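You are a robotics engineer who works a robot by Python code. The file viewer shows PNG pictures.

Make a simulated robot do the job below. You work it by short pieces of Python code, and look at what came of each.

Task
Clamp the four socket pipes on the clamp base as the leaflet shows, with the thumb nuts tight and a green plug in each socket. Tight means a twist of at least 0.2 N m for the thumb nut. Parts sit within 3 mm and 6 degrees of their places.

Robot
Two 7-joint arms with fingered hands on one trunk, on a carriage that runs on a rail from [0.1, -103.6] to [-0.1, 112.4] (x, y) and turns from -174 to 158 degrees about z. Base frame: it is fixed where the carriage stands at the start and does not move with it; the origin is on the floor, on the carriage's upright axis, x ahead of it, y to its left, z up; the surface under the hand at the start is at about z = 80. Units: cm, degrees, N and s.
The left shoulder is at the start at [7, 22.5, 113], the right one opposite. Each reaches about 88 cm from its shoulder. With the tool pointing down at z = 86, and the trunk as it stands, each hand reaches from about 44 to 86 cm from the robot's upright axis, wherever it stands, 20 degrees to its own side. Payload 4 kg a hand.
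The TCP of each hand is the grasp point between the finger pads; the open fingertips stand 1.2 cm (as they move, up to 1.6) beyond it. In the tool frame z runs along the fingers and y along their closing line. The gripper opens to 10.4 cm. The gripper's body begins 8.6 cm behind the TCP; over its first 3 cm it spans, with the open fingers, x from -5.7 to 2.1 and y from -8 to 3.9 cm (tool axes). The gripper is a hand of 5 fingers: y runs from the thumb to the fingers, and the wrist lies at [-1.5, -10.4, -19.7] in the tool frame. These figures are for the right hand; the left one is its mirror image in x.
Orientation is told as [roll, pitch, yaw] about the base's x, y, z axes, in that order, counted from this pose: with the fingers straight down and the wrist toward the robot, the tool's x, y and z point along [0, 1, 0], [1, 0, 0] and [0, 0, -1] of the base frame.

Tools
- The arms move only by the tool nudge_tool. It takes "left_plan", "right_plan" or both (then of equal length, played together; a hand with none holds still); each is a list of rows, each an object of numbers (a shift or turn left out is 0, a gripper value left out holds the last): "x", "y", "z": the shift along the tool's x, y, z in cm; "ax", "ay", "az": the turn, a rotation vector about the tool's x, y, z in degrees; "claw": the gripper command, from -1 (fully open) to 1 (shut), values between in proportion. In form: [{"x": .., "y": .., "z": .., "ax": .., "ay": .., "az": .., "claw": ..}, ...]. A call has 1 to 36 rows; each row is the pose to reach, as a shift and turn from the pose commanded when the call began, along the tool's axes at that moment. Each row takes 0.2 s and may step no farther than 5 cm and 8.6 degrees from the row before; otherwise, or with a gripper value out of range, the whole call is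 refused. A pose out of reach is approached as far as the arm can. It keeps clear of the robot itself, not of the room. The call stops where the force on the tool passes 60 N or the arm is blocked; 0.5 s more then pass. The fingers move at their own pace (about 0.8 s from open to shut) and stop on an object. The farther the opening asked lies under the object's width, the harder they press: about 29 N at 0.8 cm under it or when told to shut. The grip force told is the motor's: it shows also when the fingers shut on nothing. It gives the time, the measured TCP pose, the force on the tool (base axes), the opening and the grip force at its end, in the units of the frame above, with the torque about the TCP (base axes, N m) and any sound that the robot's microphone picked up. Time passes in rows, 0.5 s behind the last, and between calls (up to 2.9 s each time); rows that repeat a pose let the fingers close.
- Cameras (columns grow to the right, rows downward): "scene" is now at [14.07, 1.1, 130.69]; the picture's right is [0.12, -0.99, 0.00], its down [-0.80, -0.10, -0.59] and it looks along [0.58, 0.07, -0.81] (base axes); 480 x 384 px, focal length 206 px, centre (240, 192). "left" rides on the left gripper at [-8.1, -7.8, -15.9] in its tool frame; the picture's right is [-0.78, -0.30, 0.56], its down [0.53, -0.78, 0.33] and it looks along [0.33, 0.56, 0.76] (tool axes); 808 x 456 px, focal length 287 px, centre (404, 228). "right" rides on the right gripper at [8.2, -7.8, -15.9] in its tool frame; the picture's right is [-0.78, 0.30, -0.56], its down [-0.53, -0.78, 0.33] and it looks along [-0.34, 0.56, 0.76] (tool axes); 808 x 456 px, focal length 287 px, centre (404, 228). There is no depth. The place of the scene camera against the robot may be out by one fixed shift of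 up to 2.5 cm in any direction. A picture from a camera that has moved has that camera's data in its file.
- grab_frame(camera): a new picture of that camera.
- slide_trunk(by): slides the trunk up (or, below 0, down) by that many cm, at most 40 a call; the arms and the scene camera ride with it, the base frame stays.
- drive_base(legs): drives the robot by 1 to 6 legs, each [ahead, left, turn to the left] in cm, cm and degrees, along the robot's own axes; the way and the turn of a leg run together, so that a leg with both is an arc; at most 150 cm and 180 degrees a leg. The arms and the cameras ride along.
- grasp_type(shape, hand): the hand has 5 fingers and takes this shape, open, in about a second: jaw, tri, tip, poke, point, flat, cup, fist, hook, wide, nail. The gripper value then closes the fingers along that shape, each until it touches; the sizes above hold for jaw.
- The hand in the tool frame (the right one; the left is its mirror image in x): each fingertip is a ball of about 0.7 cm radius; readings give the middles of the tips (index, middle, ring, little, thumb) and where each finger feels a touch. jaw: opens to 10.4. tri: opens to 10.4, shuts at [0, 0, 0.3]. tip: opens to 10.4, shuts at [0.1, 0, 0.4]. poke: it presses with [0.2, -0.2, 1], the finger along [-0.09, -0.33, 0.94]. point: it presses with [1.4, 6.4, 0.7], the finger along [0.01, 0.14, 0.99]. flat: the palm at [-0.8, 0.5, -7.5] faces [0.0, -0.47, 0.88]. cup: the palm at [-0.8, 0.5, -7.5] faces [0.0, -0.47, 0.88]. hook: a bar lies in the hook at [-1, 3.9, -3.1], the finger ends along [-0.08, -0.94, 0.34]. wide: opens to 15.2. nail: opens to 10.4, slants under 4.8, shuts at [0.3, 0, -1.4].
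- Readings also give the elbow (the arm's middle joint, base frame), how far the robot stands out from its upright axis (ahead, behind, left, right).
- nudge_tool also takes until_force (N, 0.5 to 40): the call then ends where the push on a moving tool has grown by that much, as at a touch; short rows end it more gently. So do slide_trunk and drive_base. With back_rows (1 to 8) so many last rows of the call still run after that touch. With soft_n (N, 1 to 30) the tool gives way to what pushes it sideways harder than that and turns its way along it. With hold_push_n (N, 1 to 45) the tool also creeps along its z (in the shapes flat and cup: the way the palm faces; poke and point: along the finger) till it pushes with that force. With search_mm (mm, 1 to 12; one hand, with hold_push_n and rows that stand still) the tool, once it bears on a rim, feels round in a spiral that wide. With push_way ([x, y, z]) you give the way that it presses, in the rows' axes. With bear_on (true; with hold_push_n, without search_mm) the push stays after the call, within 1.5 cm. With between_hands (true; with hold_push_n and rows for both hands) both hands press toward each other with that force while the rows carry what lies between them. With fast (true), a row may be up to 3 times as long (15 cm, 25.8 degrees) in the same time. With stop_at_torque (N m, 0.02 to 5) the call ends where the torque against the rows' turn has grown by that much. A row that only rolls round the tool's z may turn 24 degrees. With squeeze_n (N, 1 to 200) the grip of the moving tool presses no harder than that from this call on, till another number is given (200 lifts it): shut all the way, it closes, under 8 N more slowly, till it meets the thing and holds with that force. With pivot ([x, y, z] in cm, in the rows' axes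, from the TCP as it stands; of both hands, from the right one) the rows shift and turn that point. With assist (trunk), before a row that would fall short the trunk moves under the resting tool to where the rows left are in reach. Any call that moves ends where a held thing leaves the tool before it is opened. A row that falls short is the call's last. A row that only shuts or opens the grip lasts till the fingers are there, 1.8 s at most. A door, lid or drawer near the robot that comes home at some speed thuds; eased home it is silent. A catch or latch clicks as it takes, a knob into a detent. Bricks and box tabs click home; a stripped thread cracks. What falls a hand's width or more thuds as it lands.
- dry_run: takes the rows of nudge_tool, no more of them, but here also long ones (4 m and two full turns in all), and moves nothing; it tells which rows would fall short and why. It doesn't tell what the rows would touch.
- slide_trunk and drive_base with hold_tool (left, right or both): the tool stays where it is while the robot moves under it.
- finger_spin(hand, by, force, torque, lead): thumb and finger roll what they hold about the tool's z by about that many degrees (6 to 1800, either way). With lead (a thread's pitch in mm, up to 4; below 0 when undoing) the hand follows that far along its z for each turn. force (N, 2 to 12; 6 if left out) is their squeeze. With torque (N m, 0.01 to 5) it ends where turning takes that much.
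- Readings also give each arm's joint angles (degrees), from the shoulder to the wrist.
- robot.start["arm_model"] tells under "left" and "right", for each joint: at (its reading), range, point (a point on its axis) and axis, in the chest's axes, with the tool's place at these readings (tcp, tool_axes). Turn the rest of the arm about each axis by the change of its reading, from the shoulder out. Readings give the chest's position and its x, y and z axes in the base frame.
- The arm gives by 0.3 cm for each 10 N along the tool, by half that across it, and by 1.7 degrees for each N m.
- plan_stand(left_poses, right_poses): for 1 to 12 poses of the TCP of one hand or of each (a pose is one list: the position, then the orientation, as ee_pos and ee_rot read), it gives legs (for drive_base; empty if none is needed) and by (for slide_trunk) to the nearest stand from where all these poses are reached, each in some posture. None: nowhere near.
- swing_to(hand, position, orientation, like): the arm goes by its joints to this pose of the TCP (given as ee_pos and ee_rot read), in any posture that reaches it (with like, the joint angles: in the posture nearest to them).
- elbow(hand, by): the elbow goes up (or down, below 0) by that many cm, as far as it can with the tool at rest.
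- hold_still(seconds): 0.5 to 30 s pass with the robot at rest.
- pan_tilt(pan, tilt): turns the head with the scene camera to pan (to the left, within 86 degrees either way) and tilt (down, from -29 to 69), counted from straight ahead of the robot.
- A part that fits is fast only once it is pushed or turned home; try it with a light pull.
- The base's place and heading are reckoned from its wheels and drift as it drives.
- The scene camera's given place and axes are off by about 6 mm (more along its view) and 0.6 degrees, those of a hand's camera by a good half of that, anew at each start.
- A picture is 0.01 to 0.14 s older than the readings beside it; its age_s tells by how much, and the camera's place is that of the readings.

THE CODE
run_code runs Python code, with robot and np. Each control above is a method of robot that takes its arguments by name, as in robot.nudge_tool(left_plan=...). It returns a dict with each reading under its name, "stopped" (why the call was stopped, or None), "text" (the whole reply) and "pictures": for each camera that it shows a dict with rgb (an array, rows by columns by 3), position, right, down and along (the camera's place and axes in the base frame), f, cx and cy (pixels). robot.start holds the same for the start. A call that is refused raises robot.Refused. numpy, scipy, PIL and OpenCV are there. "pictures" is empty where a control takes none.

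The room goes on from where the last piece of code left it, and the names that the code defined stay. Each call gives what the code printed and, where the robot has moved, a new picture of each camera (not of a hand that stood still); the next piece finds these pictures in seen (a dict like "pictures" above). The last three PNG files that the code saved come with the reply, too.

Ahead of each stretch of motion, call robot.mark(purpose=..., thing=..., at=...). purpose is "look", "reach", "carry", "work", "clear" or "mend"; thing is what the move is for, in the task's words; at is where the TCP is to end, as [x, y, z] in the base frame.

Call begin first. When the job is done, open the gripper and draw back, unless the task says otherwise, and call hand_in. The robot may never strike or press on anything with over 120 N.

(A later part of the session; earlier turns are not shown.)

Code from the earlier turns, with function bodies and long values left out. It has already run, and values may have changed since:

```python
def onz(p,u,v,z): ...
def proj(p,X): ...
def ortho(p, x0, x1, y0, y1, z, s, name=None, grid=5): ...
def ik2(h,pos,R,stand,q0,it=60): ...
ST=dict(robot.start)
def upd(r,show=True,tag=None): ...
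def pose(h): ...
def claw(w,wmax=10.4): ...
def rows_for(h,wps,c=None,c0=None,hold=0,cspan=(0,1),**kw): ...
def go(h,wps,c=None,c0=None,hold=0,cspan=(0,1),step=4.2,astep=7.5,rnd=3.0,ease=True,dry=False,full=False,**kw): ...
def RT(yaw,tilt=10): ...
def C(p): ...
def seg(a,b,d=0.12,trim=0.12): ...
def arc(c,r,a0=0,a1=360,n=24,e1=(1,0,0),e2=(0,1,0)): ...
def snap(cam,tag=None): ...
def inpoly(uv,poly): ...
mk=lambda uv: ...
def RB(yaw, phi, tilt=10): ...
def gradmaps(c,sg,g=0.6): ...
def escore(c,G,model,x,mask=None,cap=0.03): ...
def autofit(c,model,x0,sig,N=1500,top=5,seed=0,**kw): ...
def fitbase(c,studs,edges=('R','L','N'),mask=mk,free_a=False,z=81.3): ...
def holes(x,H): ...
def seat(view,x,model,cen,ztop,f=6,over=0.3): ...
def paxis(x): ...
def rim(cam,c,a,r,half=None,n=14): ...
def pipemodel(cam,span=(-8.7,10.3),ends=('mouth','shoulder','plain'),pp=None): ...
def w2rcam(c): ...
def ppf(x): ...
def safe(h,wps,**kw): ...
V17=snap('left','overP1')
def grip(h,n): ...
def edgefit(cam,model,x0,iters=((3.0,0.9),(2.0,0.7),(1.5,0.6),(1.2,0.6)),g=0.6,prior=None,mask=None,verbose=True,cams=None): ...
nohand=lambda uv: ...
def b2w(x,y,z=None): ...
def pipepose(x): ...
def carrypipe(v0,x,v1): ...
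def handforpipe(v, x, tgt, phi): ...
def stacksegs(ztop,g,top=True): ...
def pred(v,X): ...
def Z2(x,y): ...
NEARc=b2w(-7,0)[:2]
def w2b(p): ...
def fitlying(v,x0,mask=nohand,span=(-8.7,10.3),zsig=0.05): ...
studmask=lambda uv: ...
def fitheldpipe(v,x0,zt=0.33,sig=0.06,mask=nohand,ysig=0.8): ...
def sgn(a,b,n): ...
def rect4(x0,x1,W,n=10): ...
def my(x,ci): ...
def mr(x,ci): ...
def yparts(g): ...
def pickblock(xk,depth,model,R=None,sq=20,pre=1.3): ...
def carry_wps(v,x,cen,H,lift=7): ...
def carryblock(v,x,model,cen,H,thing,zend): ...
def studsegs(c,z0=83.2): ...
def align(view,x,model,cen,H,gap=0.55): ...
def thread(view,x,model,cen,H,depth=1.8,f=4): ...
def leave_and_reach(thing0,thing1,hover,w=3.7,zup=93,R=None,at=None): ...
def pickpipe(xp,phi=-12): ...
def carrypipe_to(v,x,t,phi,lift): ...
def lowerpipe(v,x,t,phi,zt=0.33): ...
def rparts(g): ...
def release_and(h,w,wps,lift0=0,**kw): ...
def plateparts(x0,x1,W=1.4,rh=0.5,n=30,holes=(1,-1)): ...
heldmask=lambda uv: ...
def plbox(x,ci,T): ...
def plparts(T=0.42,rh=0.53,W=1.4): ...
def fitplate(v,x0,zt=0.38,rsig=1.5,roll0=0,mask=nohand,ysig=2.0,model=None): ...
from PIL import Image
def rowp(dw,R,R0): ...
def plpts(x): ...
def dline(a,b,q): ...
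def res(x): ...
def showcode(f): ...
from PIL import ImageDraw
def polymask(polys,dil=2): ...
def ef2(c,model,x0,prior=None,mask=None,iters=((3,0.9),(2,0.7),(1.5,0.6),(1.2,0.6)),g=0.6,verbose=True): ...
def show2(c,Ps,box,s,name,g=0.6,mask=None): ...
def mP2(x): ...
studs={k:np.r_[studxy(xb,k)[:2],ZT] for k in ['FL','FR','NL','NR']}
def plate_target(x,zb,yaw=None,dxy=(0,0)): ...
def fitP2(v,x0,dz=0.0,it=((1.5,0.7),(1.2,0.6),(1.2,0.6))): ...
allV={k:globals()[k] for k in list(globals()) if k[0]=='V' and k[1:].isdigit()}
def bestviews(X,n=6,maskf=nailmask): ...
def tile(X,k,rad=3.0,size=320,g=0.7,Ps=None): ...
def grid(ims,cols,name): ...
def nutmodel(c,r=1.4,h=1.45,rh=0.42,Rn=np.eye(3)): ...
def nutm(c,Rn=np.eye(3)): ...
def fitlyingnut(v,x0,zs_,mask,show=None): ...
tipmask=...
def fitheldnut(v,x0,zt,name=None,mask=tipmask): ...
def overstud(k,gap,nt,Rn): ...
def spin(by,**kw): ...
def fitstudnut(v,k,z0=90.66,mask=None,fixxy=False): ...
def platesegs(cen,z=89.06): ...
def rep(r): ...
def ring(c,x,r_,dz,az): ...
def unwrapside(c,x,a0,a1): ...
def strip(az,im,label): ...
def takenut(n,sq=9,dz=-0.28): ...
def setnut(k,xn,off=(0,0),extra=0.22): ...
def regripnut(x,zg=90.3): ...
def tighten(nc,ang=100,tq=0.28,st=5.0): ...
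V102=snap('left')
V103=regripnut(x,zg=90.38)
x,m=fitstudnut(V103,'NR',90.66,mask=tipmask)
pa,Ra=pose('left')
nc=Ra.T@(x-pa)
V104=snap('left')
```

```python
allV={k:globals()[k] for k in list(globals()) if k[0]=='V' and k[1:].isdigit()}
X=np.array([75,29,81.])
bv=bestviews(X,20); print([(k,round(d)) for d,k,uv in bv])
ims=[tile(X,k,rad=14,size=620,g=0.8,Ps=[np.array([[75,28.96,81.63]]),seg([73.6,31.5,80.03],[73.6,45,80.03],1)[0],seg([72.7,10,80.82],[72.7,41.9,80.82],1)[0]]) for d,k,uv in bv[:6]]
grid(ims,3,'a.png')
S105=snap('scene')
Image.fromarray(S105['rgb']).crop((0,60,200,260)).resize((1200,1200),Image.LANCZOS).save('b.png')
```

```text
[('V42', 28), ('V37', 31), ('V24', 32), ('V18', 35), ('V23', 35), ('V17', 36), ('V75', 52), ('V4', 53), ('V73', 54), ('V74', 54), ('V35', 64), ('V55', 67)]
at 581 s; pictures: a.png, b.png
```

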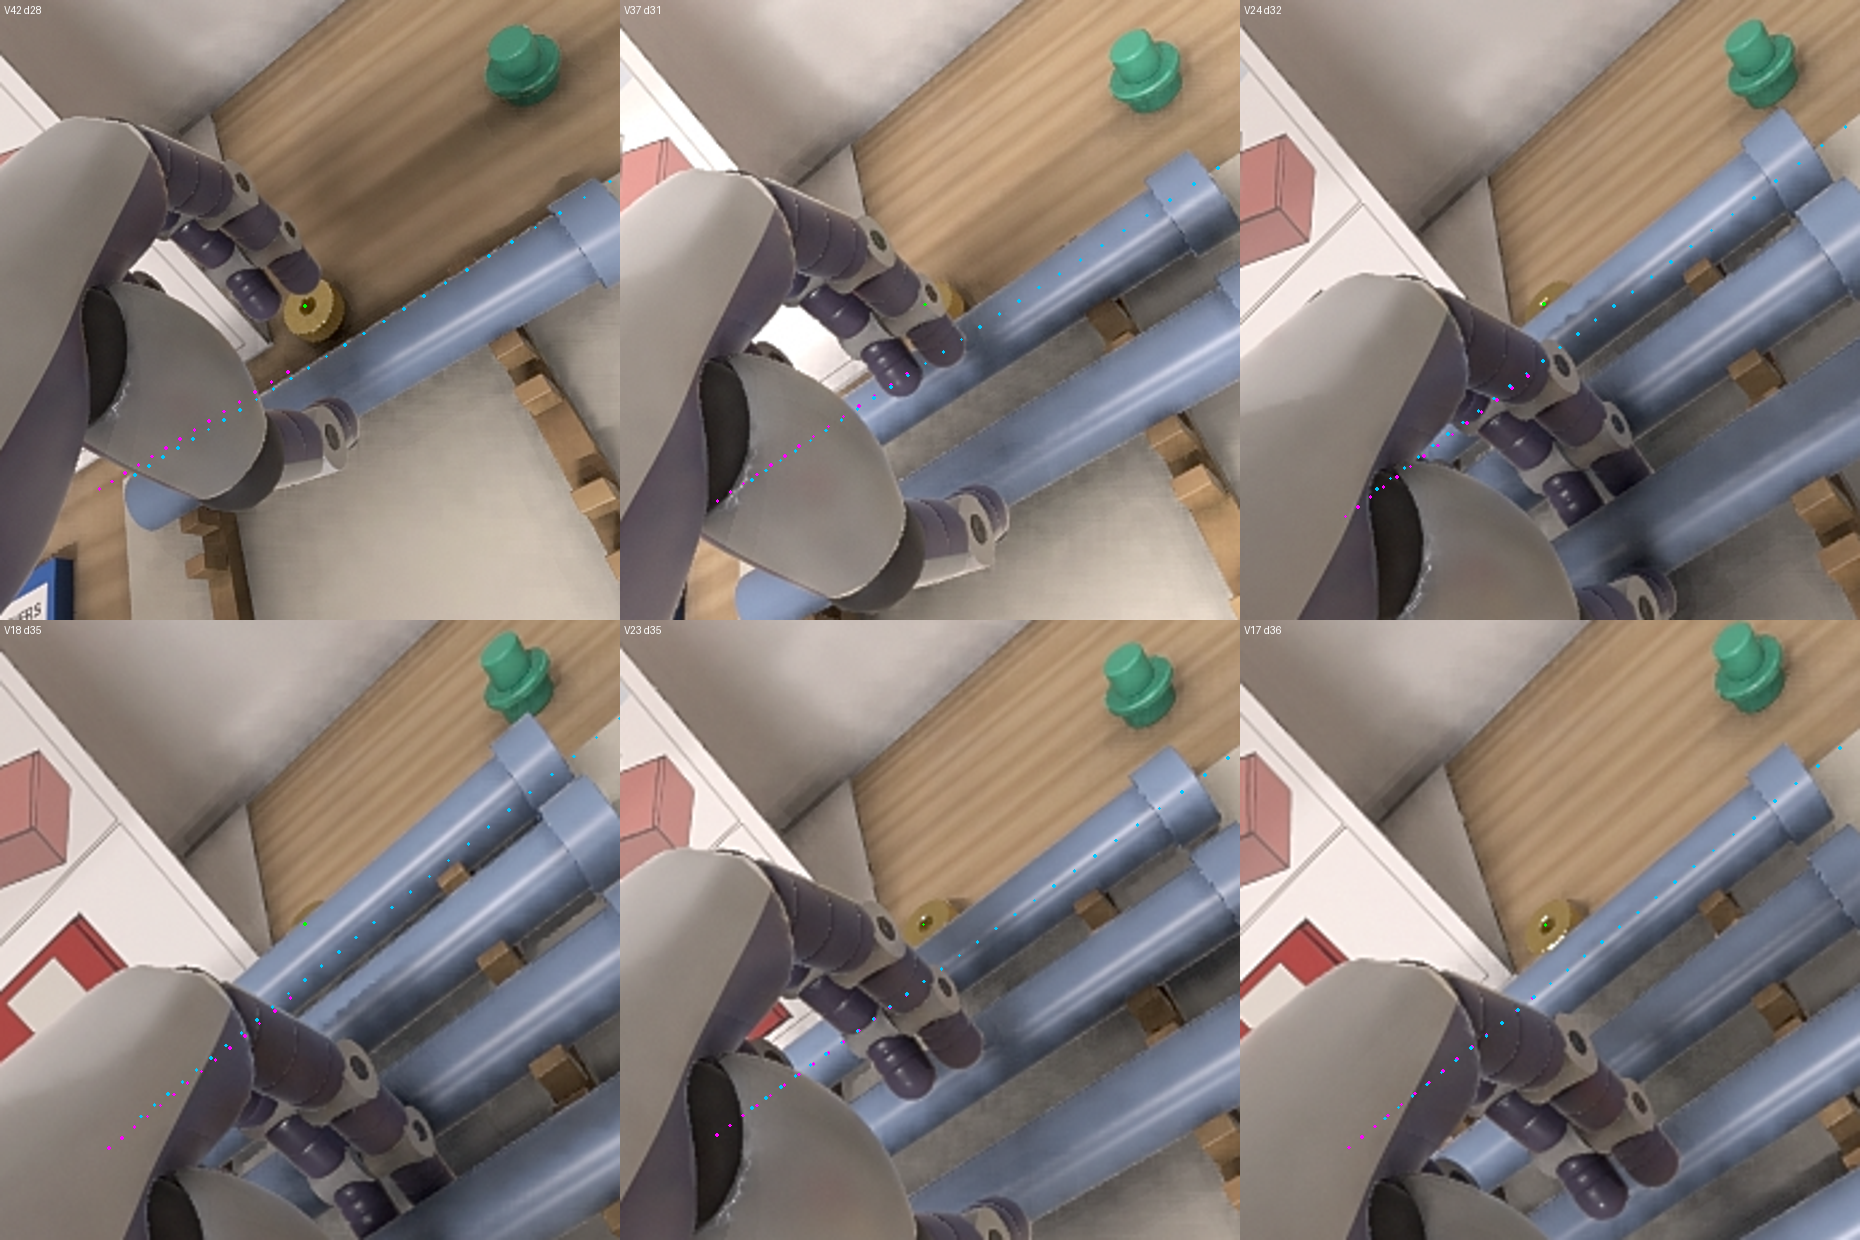

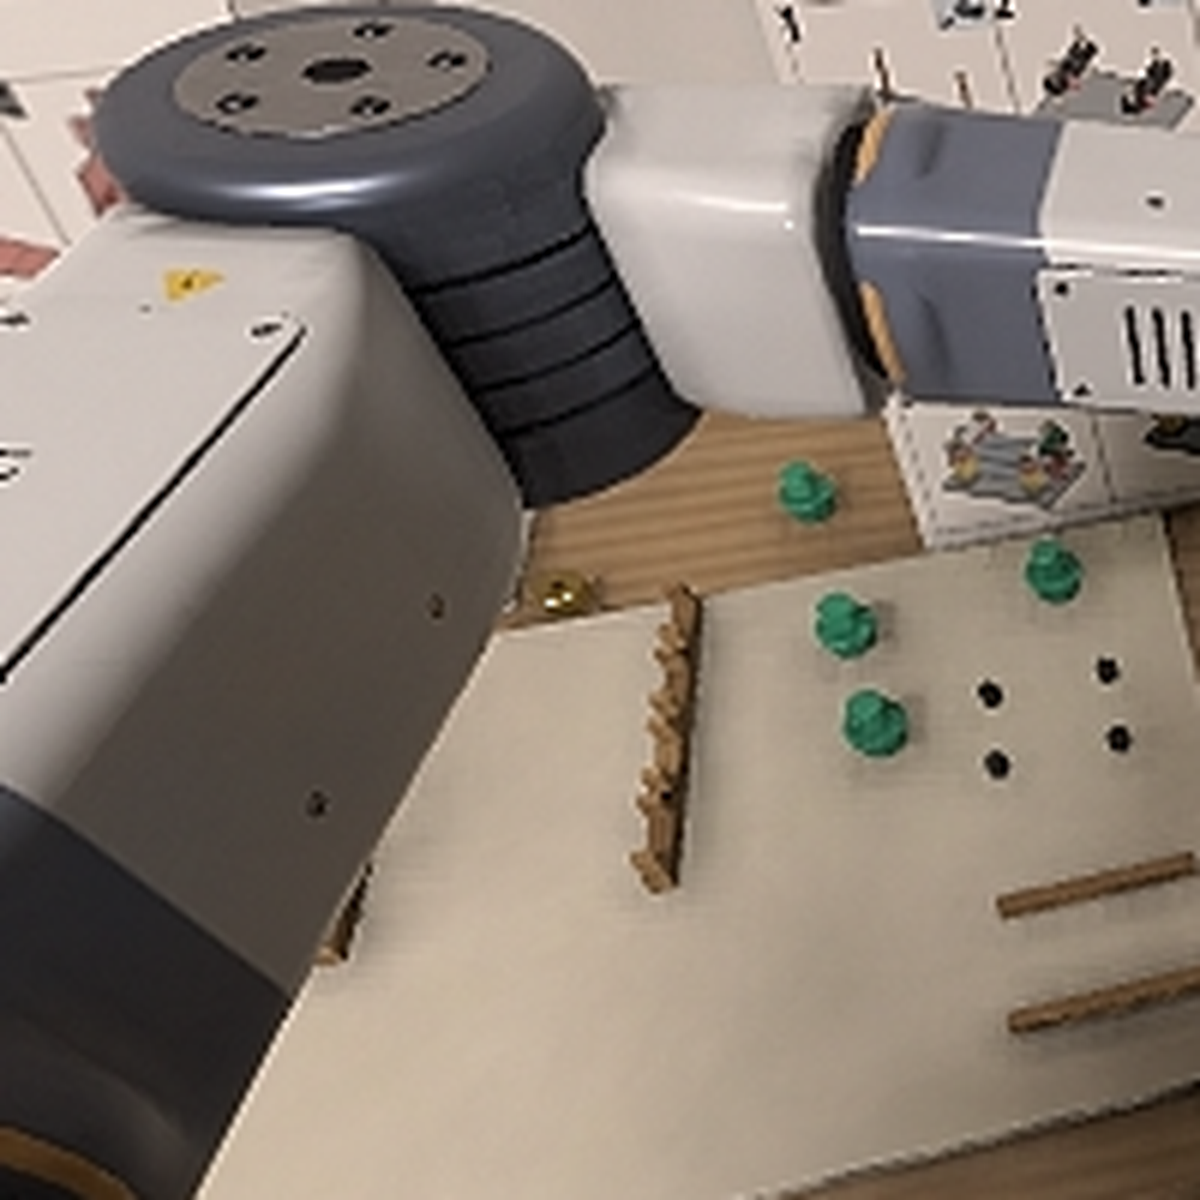

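```python
ims=[]
for k in ['V42','V17','V75','V73','V35','V55']:
    c=C(allV[k]); 
    o=ortho(c,68,86,20,40,80.03,32)
    o=o if isinstance(o,Image.Image) else Image.fromarray(o)
    ImageDraw.Draw(o).text((4,20),k,fill=(255,0,0)); ims.append(o)
print(ims[0].size)
grid(ims,3,'a.png')
ims=[tile([75,30.5,81.5],k,rad=7,size=620,g=0.8) for k in ['V42','V17','V75','V73','V4','V35']]
grid(ims,3,'b.png')
```

```text
(640, 576)
at 581 s; pictures: a.png, b.png
```

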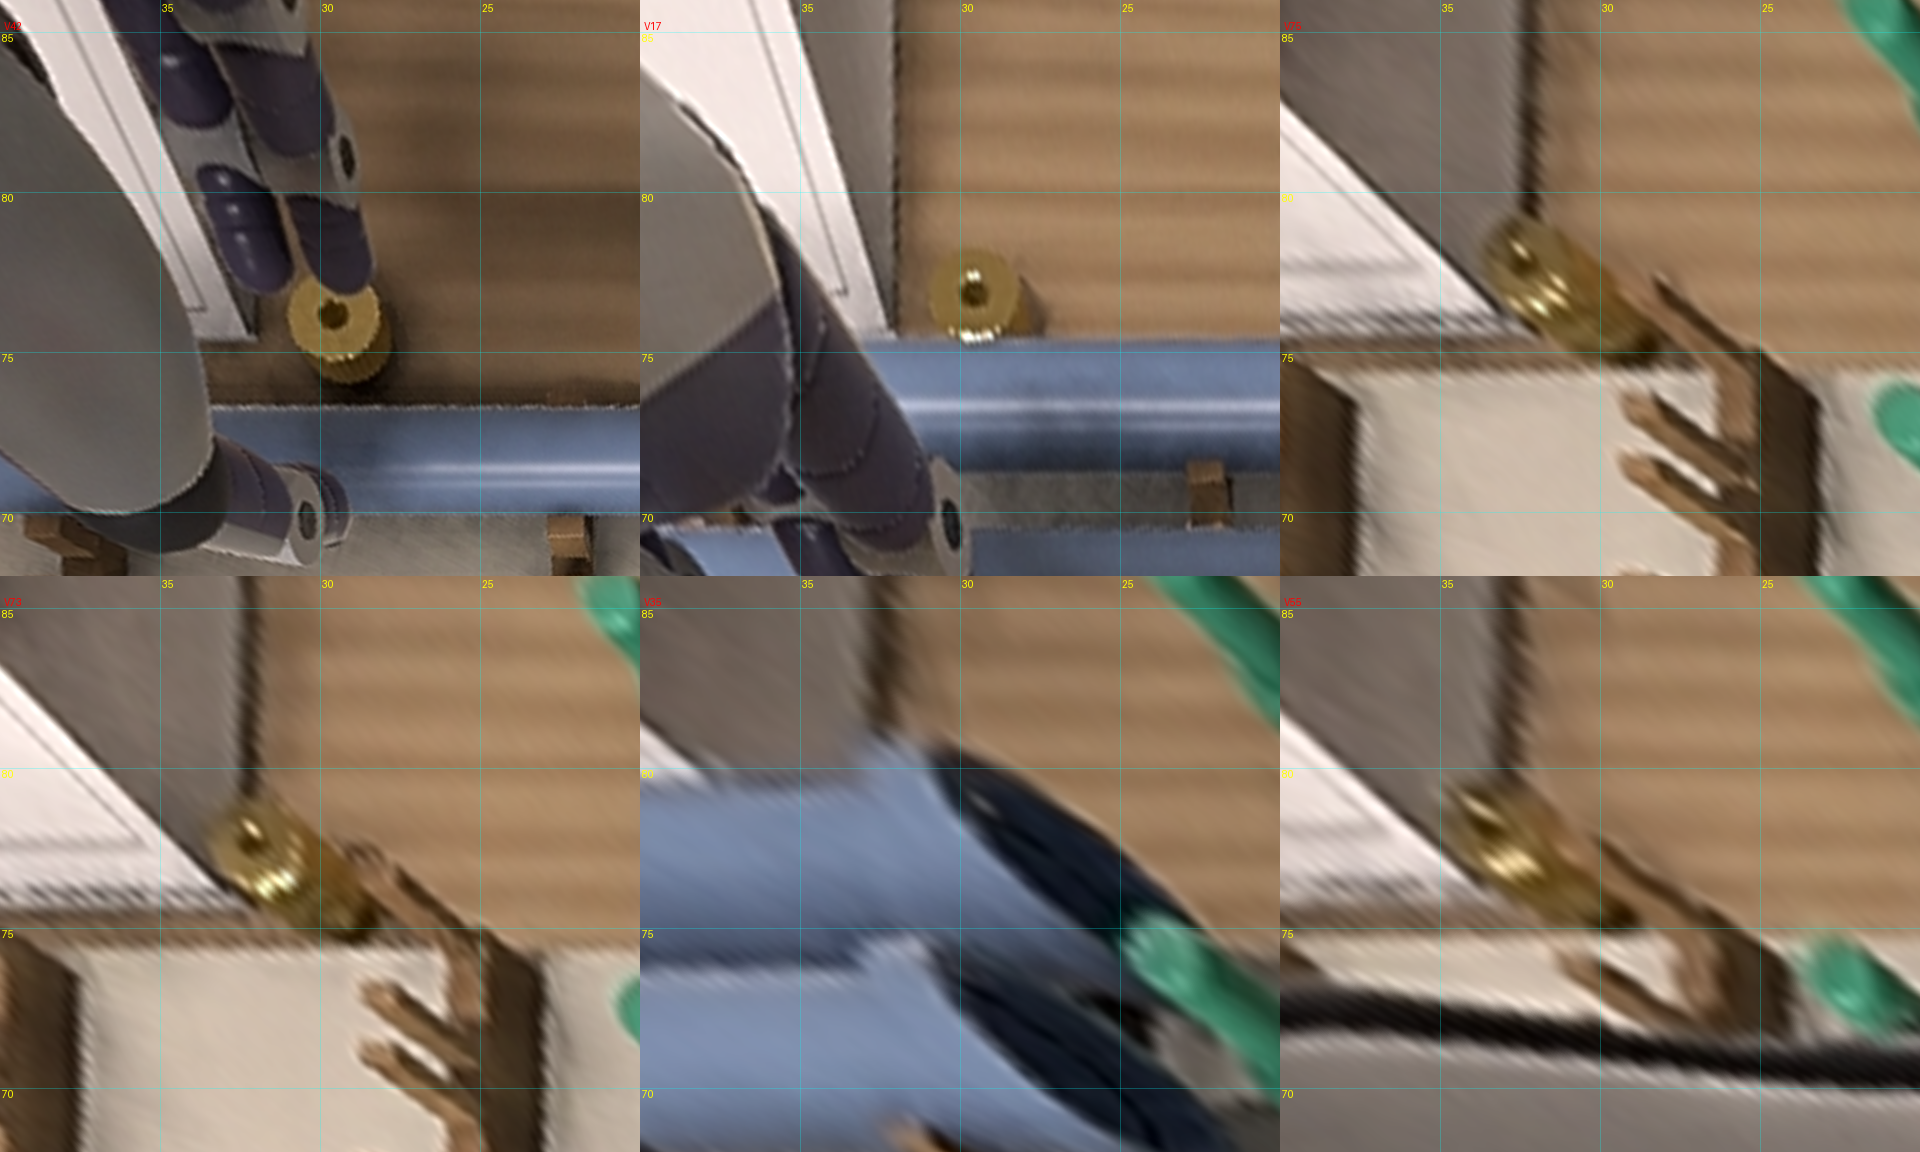

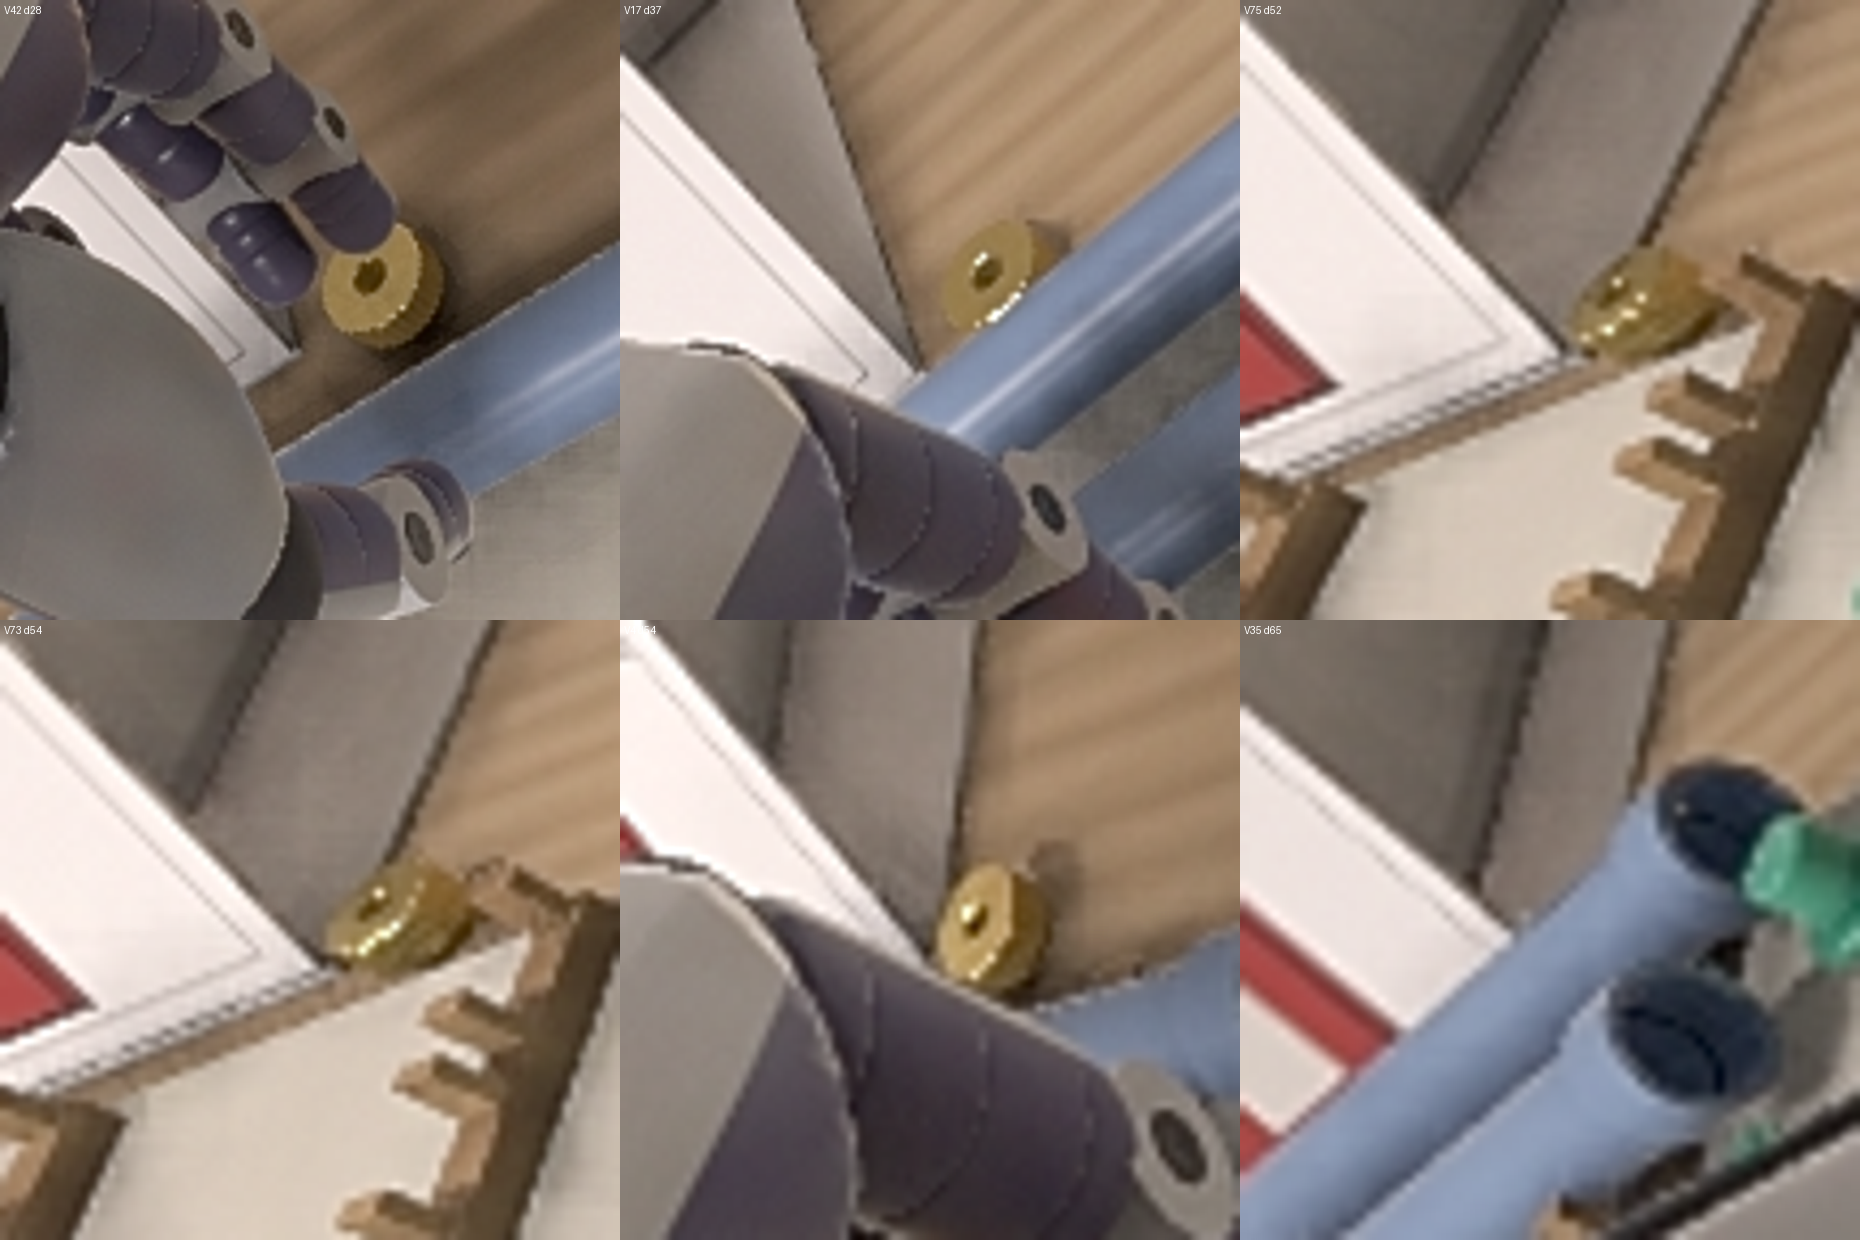

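```python
n4=np.array([75.0,28.96,81.63])
q=np.array(ST['left_joint angles']); print(q, ST['chest position'])
for yw in [-80,-70,0,60,90,100,110]:
    o=ik2('left',n4+[0,0,-0.25],RT(yw,0),(0,-23,113.0),np.array([76,62,-89,104,47,-63,68.+yw*0.8])); print(yw,np.round(o[0]),round(o[1],2),round(o[2],1),np.round(o[3],1))
pa,Ra=pose('left')
for yw in [100,105]:
    w=[(pa+[0,0,3.2],RT(-98,0)),(np.array([52,-14,96.0]),RT(-55,0)),(np.array([64,6,96.0]),RT(10,0)),(np.array([71,23,94.0]),RT(70,0)),(np.r_[74.5,28.7,88.5],RT(yw-2,0)),(np.r_[n4[:2],84.0],RT(yw,0))]
    go('left',w,step=4.0,astep=8.3,rnd=2.5,dry=True,full=True)
```

```text
[ 88.7  15.7 -94.8  97.8  83.9 -48.1   6.5] [0.06, -0.18, 113.75]
-80 [ 63.  57. -54.  35. 109. -81. -87.] 0.0 32.5 [ 43.   36.1 104.8]
-70 [ 57.  62. -53.  45. 110. -72. -75.] 0.0 42.6 [ 41.   38.8 104.6]
0 [ 61.  76. -75.  83.  60. -46.  42.] 0.0 61.2 [ 36.6  44.2 108.6]
60 [ 73.  62. -85.  76.  48. -85. 103.] 0.0 30.2 [ 42.4  38.  107.9]
90 [ 81.  52. -96.  59.  61. -96. 123.] 0.0 19.5 [ 45.8  32.6 109.1]
100 [ 82.  48. -99.  52.  66. -98. 129.] 0.0 16.9 [ 46.8  30.5 109.2]
110 [  82.   44. -100.   43.   70. -101.  133.] 0.0 14.5 [ 47.6  28.2 109. ]
27 left hand would fall short: row 23, 24, 25, 26, 27 (row 23: joint 4, 6 at its end (1 is at the shoulder); short by 1.2 cm and 152.0 degrees; another posture of the arm reaches the last pose; with assist the robot looks for a place from which the rows are in reach)
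left fingertips at the last pose, as now bent (base frame): [[75.2, 30.2, 83.5], [74.7, 28.3, 89.8], [73.1, 27.8, 90.4], [72.0, 27.5, 90.9], [75.9, 26.9, 83.6]]
28 left hand would fall short: row 24, 25, 26, 27, 28 (row 24: joint 4 at its end (1 is at the shoulder); short by 1.0 cm and 152.0 degrees; another posture of the arm reaches the last pose; with assist the robot looks for a place from which the rows are in reach)
left fingertips at the last pose, as now bent (base frame): [[75.1, 30.2, 83.5], [74.7, 28.2, 89.8], [73.2, 27.6, 90.4], [72.1, 27.2, 90.9], [76.1, 26.9, 83.6]]
at 581 s; pictures: scene
```

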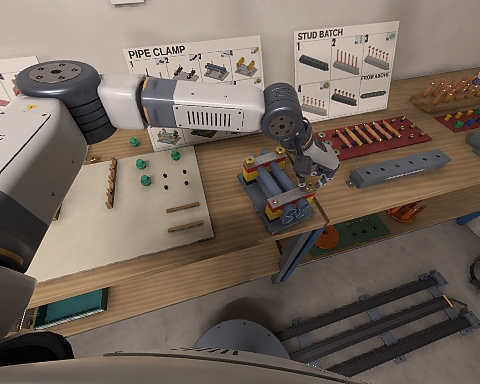

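```python
def unwrap(rows):
    out=[]; prev=np.zeros(3)
    for r_ in rows:
        v=np.array([r_.get('ax',0),r_.get('ay',0),r_.get('az',0)]); n=np.linalg.norm(v)
        if n>1e-6:
            v2=v*(1-360/n)
            if np.linalg.norm(v2-prev)<np.linalg.norm(v-prev): v=v2
        prev=v; out.append(dict(r_,ax=float(v[0]),ay=float(v[1]),az=float(v[2])))
    return out
yw=100
w=[(pa+[0,0,3.2],RT(-98,0)),(np.array([52,-14,96.0]),RT(-55,0)),(np.array([64,6,96.0]),RT(10,0)),(np.array([71,23,94.0]),RT(70,0)),(np.r_[74.5,28.7,88.5],RT(yw-2,0))]
rows=unwrap(rows_for('left',w+[(np.r_[n4[:2],84.0],RT(yw,0))],step=4.0,astep=8.3,rnd=2.5))
print(len(rows),robot.dry_run(left_plan=rows)['text'])
print([round(r_['az']) for r_ in rows])
```

```text
27 every row is in reach
left fingertips at the last pose, as now bent (base frame): [[75.2, 30.2, 83.5], [74.7, 28.3, 89.8], [73.1, 27.8, 90.4], [72.0, 27.5, 90.9], [75.9, 26.9, 83.6]]
[-1, -8, -16, -25, -33, -41, -50, -58, -66, -74, -83, -91, -99, -107, -116, -124, -132, -141, -149, -157, -165, -174, -182, -190, -198, -200, -200]
at 581 s; pictures: scene
```

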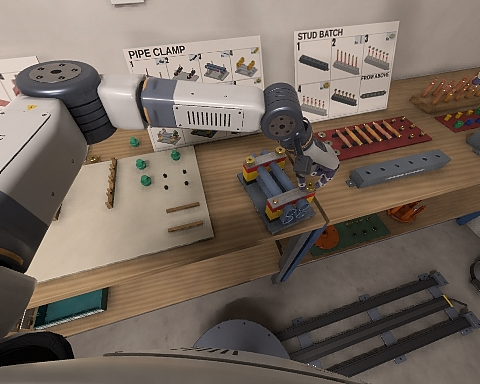

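```python
c=C(V17); X=np.array([75,29,81.]); d=(X-c['position'])@c['along']; uv=proj(c,X[None])[0]; r_=int(np.ceil(14*c['f']/d))
for u,v in [(1445-1240,768-620),(1640-1240,622-620)]:
    pw=onz(c,int(uv[0])-r_+u*2*r_/620,int(uv[1])-r_+v*2*r_/620,80.03); print('wall foot',np.round(pw,1))
assert pw[0]>90
robot.mark(purpose='clear',thing='thumb nut',at=[39.0,-29.6,93.4])
r=robot.nudge_tool(left_plan=[{'claw':claw(4.2)}]); upd(r,False); rep(r)
robot.mark(purpose='reach',thing='thumb nut',at=[75.0,28.96,81.4])
rows=unwrap(rows_for('left',w+[(np.r_[n4[:2],84.2],RT(yw,0))],step=4.0,astep=8.3,rnd=2.5,hold=1))
r=robot.nudge_tool(left_plan=rows); upd(r,False); rep(r); print(r['left_joint angles'])
V105=snap('left'); allV['V105']=V105
n4=fitlyingnut(V105,n4,80.03,None); pa,Ra=pose('left'); print(np.round(Ra.T@(n4-pa),2))
c=C(V105)
show2(c,[nutm(c)(n4)[0],np.concatenate([seg([75.3,31.9,80.03],[75.3,45,80.03],0.3)[0],seg([75.3,31.9,80.03],[88,31.9,80.03],0.3)[0],seg([75.3,31.9,80.03],[75.3+5.8,31.9,90.03],0.3)[0]]),seg([72.9,15,80.82],[72.9,41.9,80.82],0.3)[0]],(320,170,540,370),6,'a.png',mask=tipmask)
```

```text
wall foot [94.2 32.  80. ]
wall foot [90.7 18.2 80. ]
None pos [38.98, -29.57, 90.24] rot [0.2, 0.0, -100.9] F [-0.2, -0.6, 0.2] [-0.29, 0.38, 0.11] T [-0.02, -0.02, -0.01] tips [-0.04, 2.82, 0.42] [0.03, -2.88, 0.36] touch None w 4.28 g 0.1 []
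None pos [74.77, 29.02, 84.06] rot [-0.2, 0.1, 100.1] F [-0.5, -0.2, -0.2] None T [0.03, 0.02, 0.01] tips [-0.04, 2.82, 0.42] [0.03, -2.88, 0.36] touch None w 4.27 g 0.1 []
[83.5, 48.7, -97.9, 53.3, 65.1, -100.2, 128.2]
ef2 [74.78 28.93 81.63] +- [0.01 0.01 0.01] n 71 med 0.19
[-0.    0.01  2.51]
at 589 s; pictures: scene, left, a.png
```

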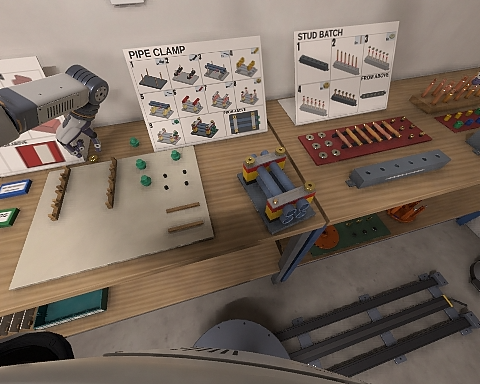

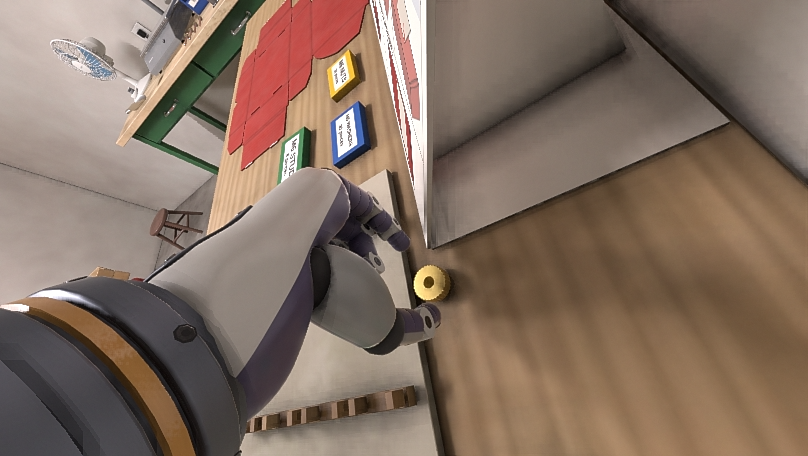

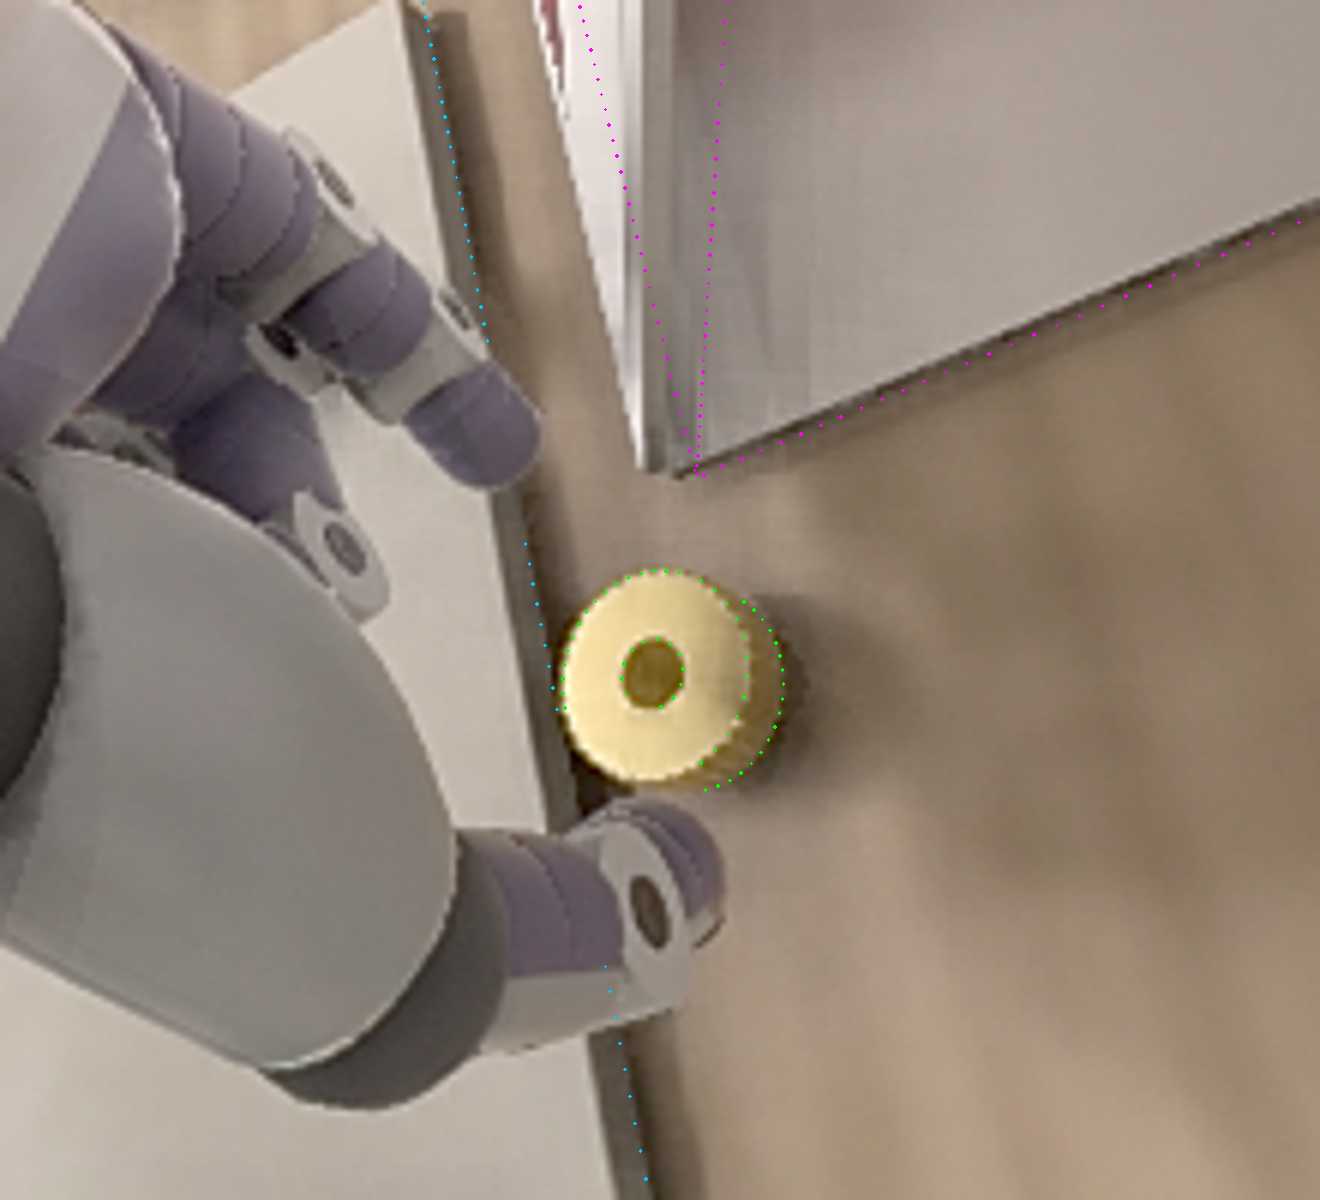

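```python
print(np.round(onz(c,320+640/6-0.4,170+468/6-0.4,80.2),2),np.round(onz(c,320+500/6-0.4,170+560/6-0.4,80.82),2))
pa,Ra=pose('left'); Rv=RT(113,0)
tg=np.r_[n4[:2],81.40]
w=[(np.r_[tg[:2],83.3],RT(112,0)),(np.r_[tg[:2],82.6],Rv),(tg,Rv)]
safe('left',w,step=0.6,astep=4,rnd=0.3)
go('left',w,c=claw(3.6),c0=claw(4.2),cspan=(0,0.15),step=0.6,astep=4,rnd=0.3,until_force=4)
rep(ST['last'])
V106=snap('left'); pa,Ra=pose('left')
n4b=fitlyingnut(V106,n4,80.03,tipmask); print(np.round(Ra.T@(n4b-pa),2))
show2(C(V106),[],(340,190,500,350),7,'a.png')
```

```text
[74.59 32.29 80.2 ] [72.45 31.54 80.82]
t 590.6 stopped None | pos [74.85, 29.08, 81.33] rot [0.2, 0.2, 112.8] F [-0.2, -0.3, 0.7] T [0.02, 0.0, -0.04] w 3.8 g 0.1 q [79.4, 41.7, -95.3, 38.3, 67.8, -101.7, 132.6]
   > left joints allow a turn about the tool's z of: [130.0, -10.0]
None pos [74.85, 29.08, 81.33] rot [0.2, 0.2, 112.8] F [-0.2, -0.3, 0.7] None T [0.02, 0.0, -0.04] tips [-0.03, 2.49, 0.4] [-0.03, -2.61, 0.33] touch None w 3.8 g 0.1 []
ef2 [74.82 28.98 81.63] +- [0.01 0.01 0.01] n 50 med 0.29
[ 0.01  0.04 -0.15]
at 591 s; pictures: scene, left, a.png
```

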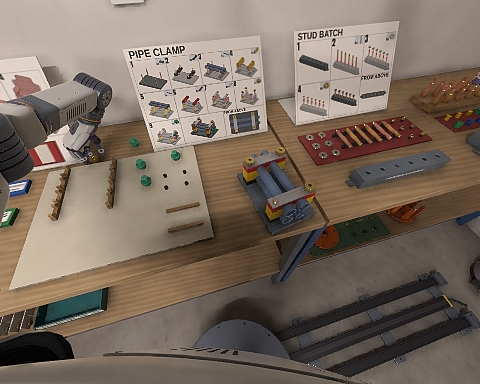

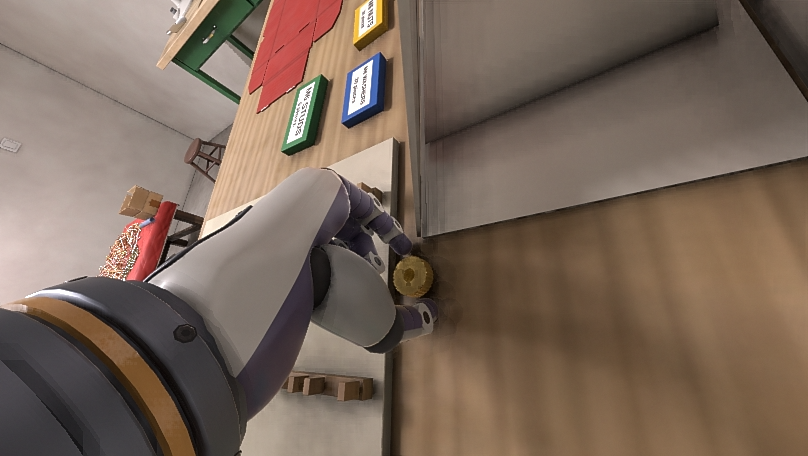

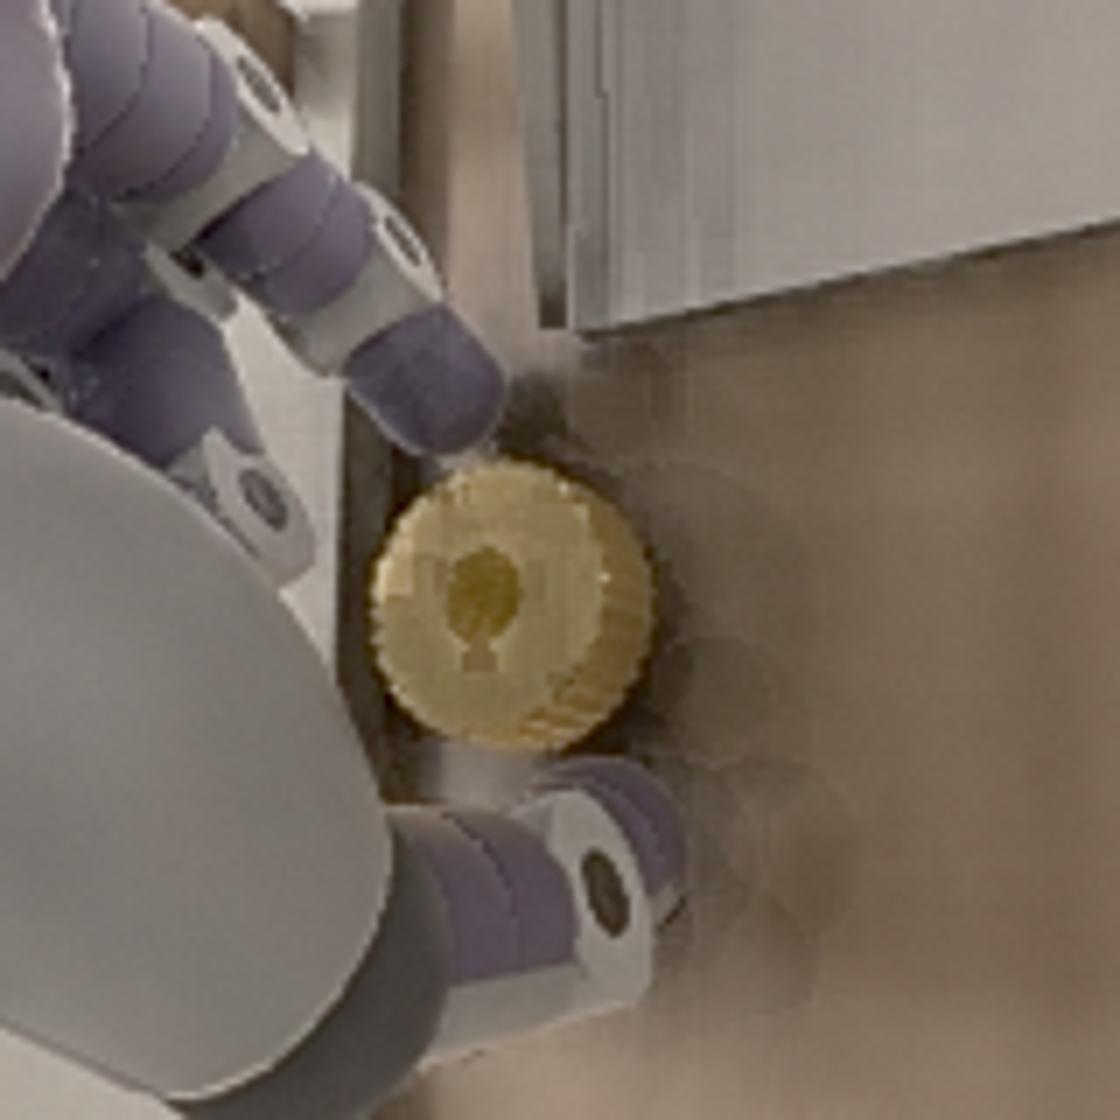

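```python
r=robot.nudge_tool(left_plan=[{'claw':1.0}],squeeze_n=9); upd(r,False); rep(r)
V107=snap('left'); pa,Ra=pose('left'); zt=(pa[2]-81.63+r['left_ee_pos'][2]-81.63+0.08)/2
xn,m=fitheldnut(V107,np.r_[n4b,0,0],zt); nt=Ra.T@(xn[:3]-pa)
show2(C(V107),m(xn)[0],(360,220,470,330),8,'b.png')
assert 1.9<ST['left_width']<2.7 and abs(xn[3])<8 and abs(xn[4])<8
Rq=RT(0,0)
tg=overstud('NL',1.7,nt,Rq)
w=[(pa+[-0.5,-0.2,6.5],RT(108,0)),(np.array([69.0,21.0,94.0]),RT(72,0)),(np.array([57.0,0.0,95.0]),RT(28,0)),(np.array([41.0,-17.0,94.6]),RT(3,0)),(tg,Rq)]
safe('left',w,step=3.8,astep=8,rnd=3)
robot.mark(purpose='carry',thing='thumb nut',at=[float(a) for a in overstud('NL',0,nt,Rq)])
go('left',w,step=3.8,astep=8,rnd=3,hold=1)
V108=snap('left'); pa,Ra=pose('left')
xn,m=fitheldnut(V108,np.r_[pa+Ra@nt,0,0],zt); print('rel stud',np.round(xn[:3]-studs['NL'],2))
show2(C(V108),[m(xn)[0],np.concatenate([arc(studs[k],0.32)[0] for k in studs]),platesegs(NEARc)],(375,225,485,335),11,'a.png')
```

```text
None pos [74.85, 29.07, 81.33] rot [0.2, 0.2, 112.8] F [0.2, -0.3, 0.1] [-0.29, 0.05, -0.22] T [-0.02, 0.0, 0.03] tips [-0.15, 1.81, 0.47] [0.03, -1.83, 0.16] touch [[-0.16, 1.36, 0.37], None, None, None, [0.02, -1.32, 0.26]] w 2.6 g 8.9 []
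ef2 [74.86 29.   81.67  0.74  0.67] +- [0.02 0.01 0.03 1.29 0.66] n 51 med 0.16
  in tool [-0.03  0.05 -0.2 ]
t 597.0 stopped None | pos [37.7, -20.14, 92.42] rot [-0.1, -0.1, 0.2] F [0.8, -0.2, 0.1] T [0.04, -0.02, 0.02] w 2.48 g 8.9 q [101.6, 4.8, -102.2, 115.7, 68.7, -100.5, 133.3]
   > left_touch: [[-0.08, 1.4, 0.23], -, -, -, [0.15, -1.29, 0.21]]
   > left joints allow a turn about the tool's z of: [280.0, -50.0]
ef2 [ 37.72 -20.17  92.89  -0.11   1.95] +- [0.02 0.02 0.03 0.95 0.96] n 50 med 0.24
  in tool [-0.07  0.1  -0.18]
rel stud [ 0.17 -0.08  3.17]
at 597 s; pictures: scene, left, b.png, a.png
```

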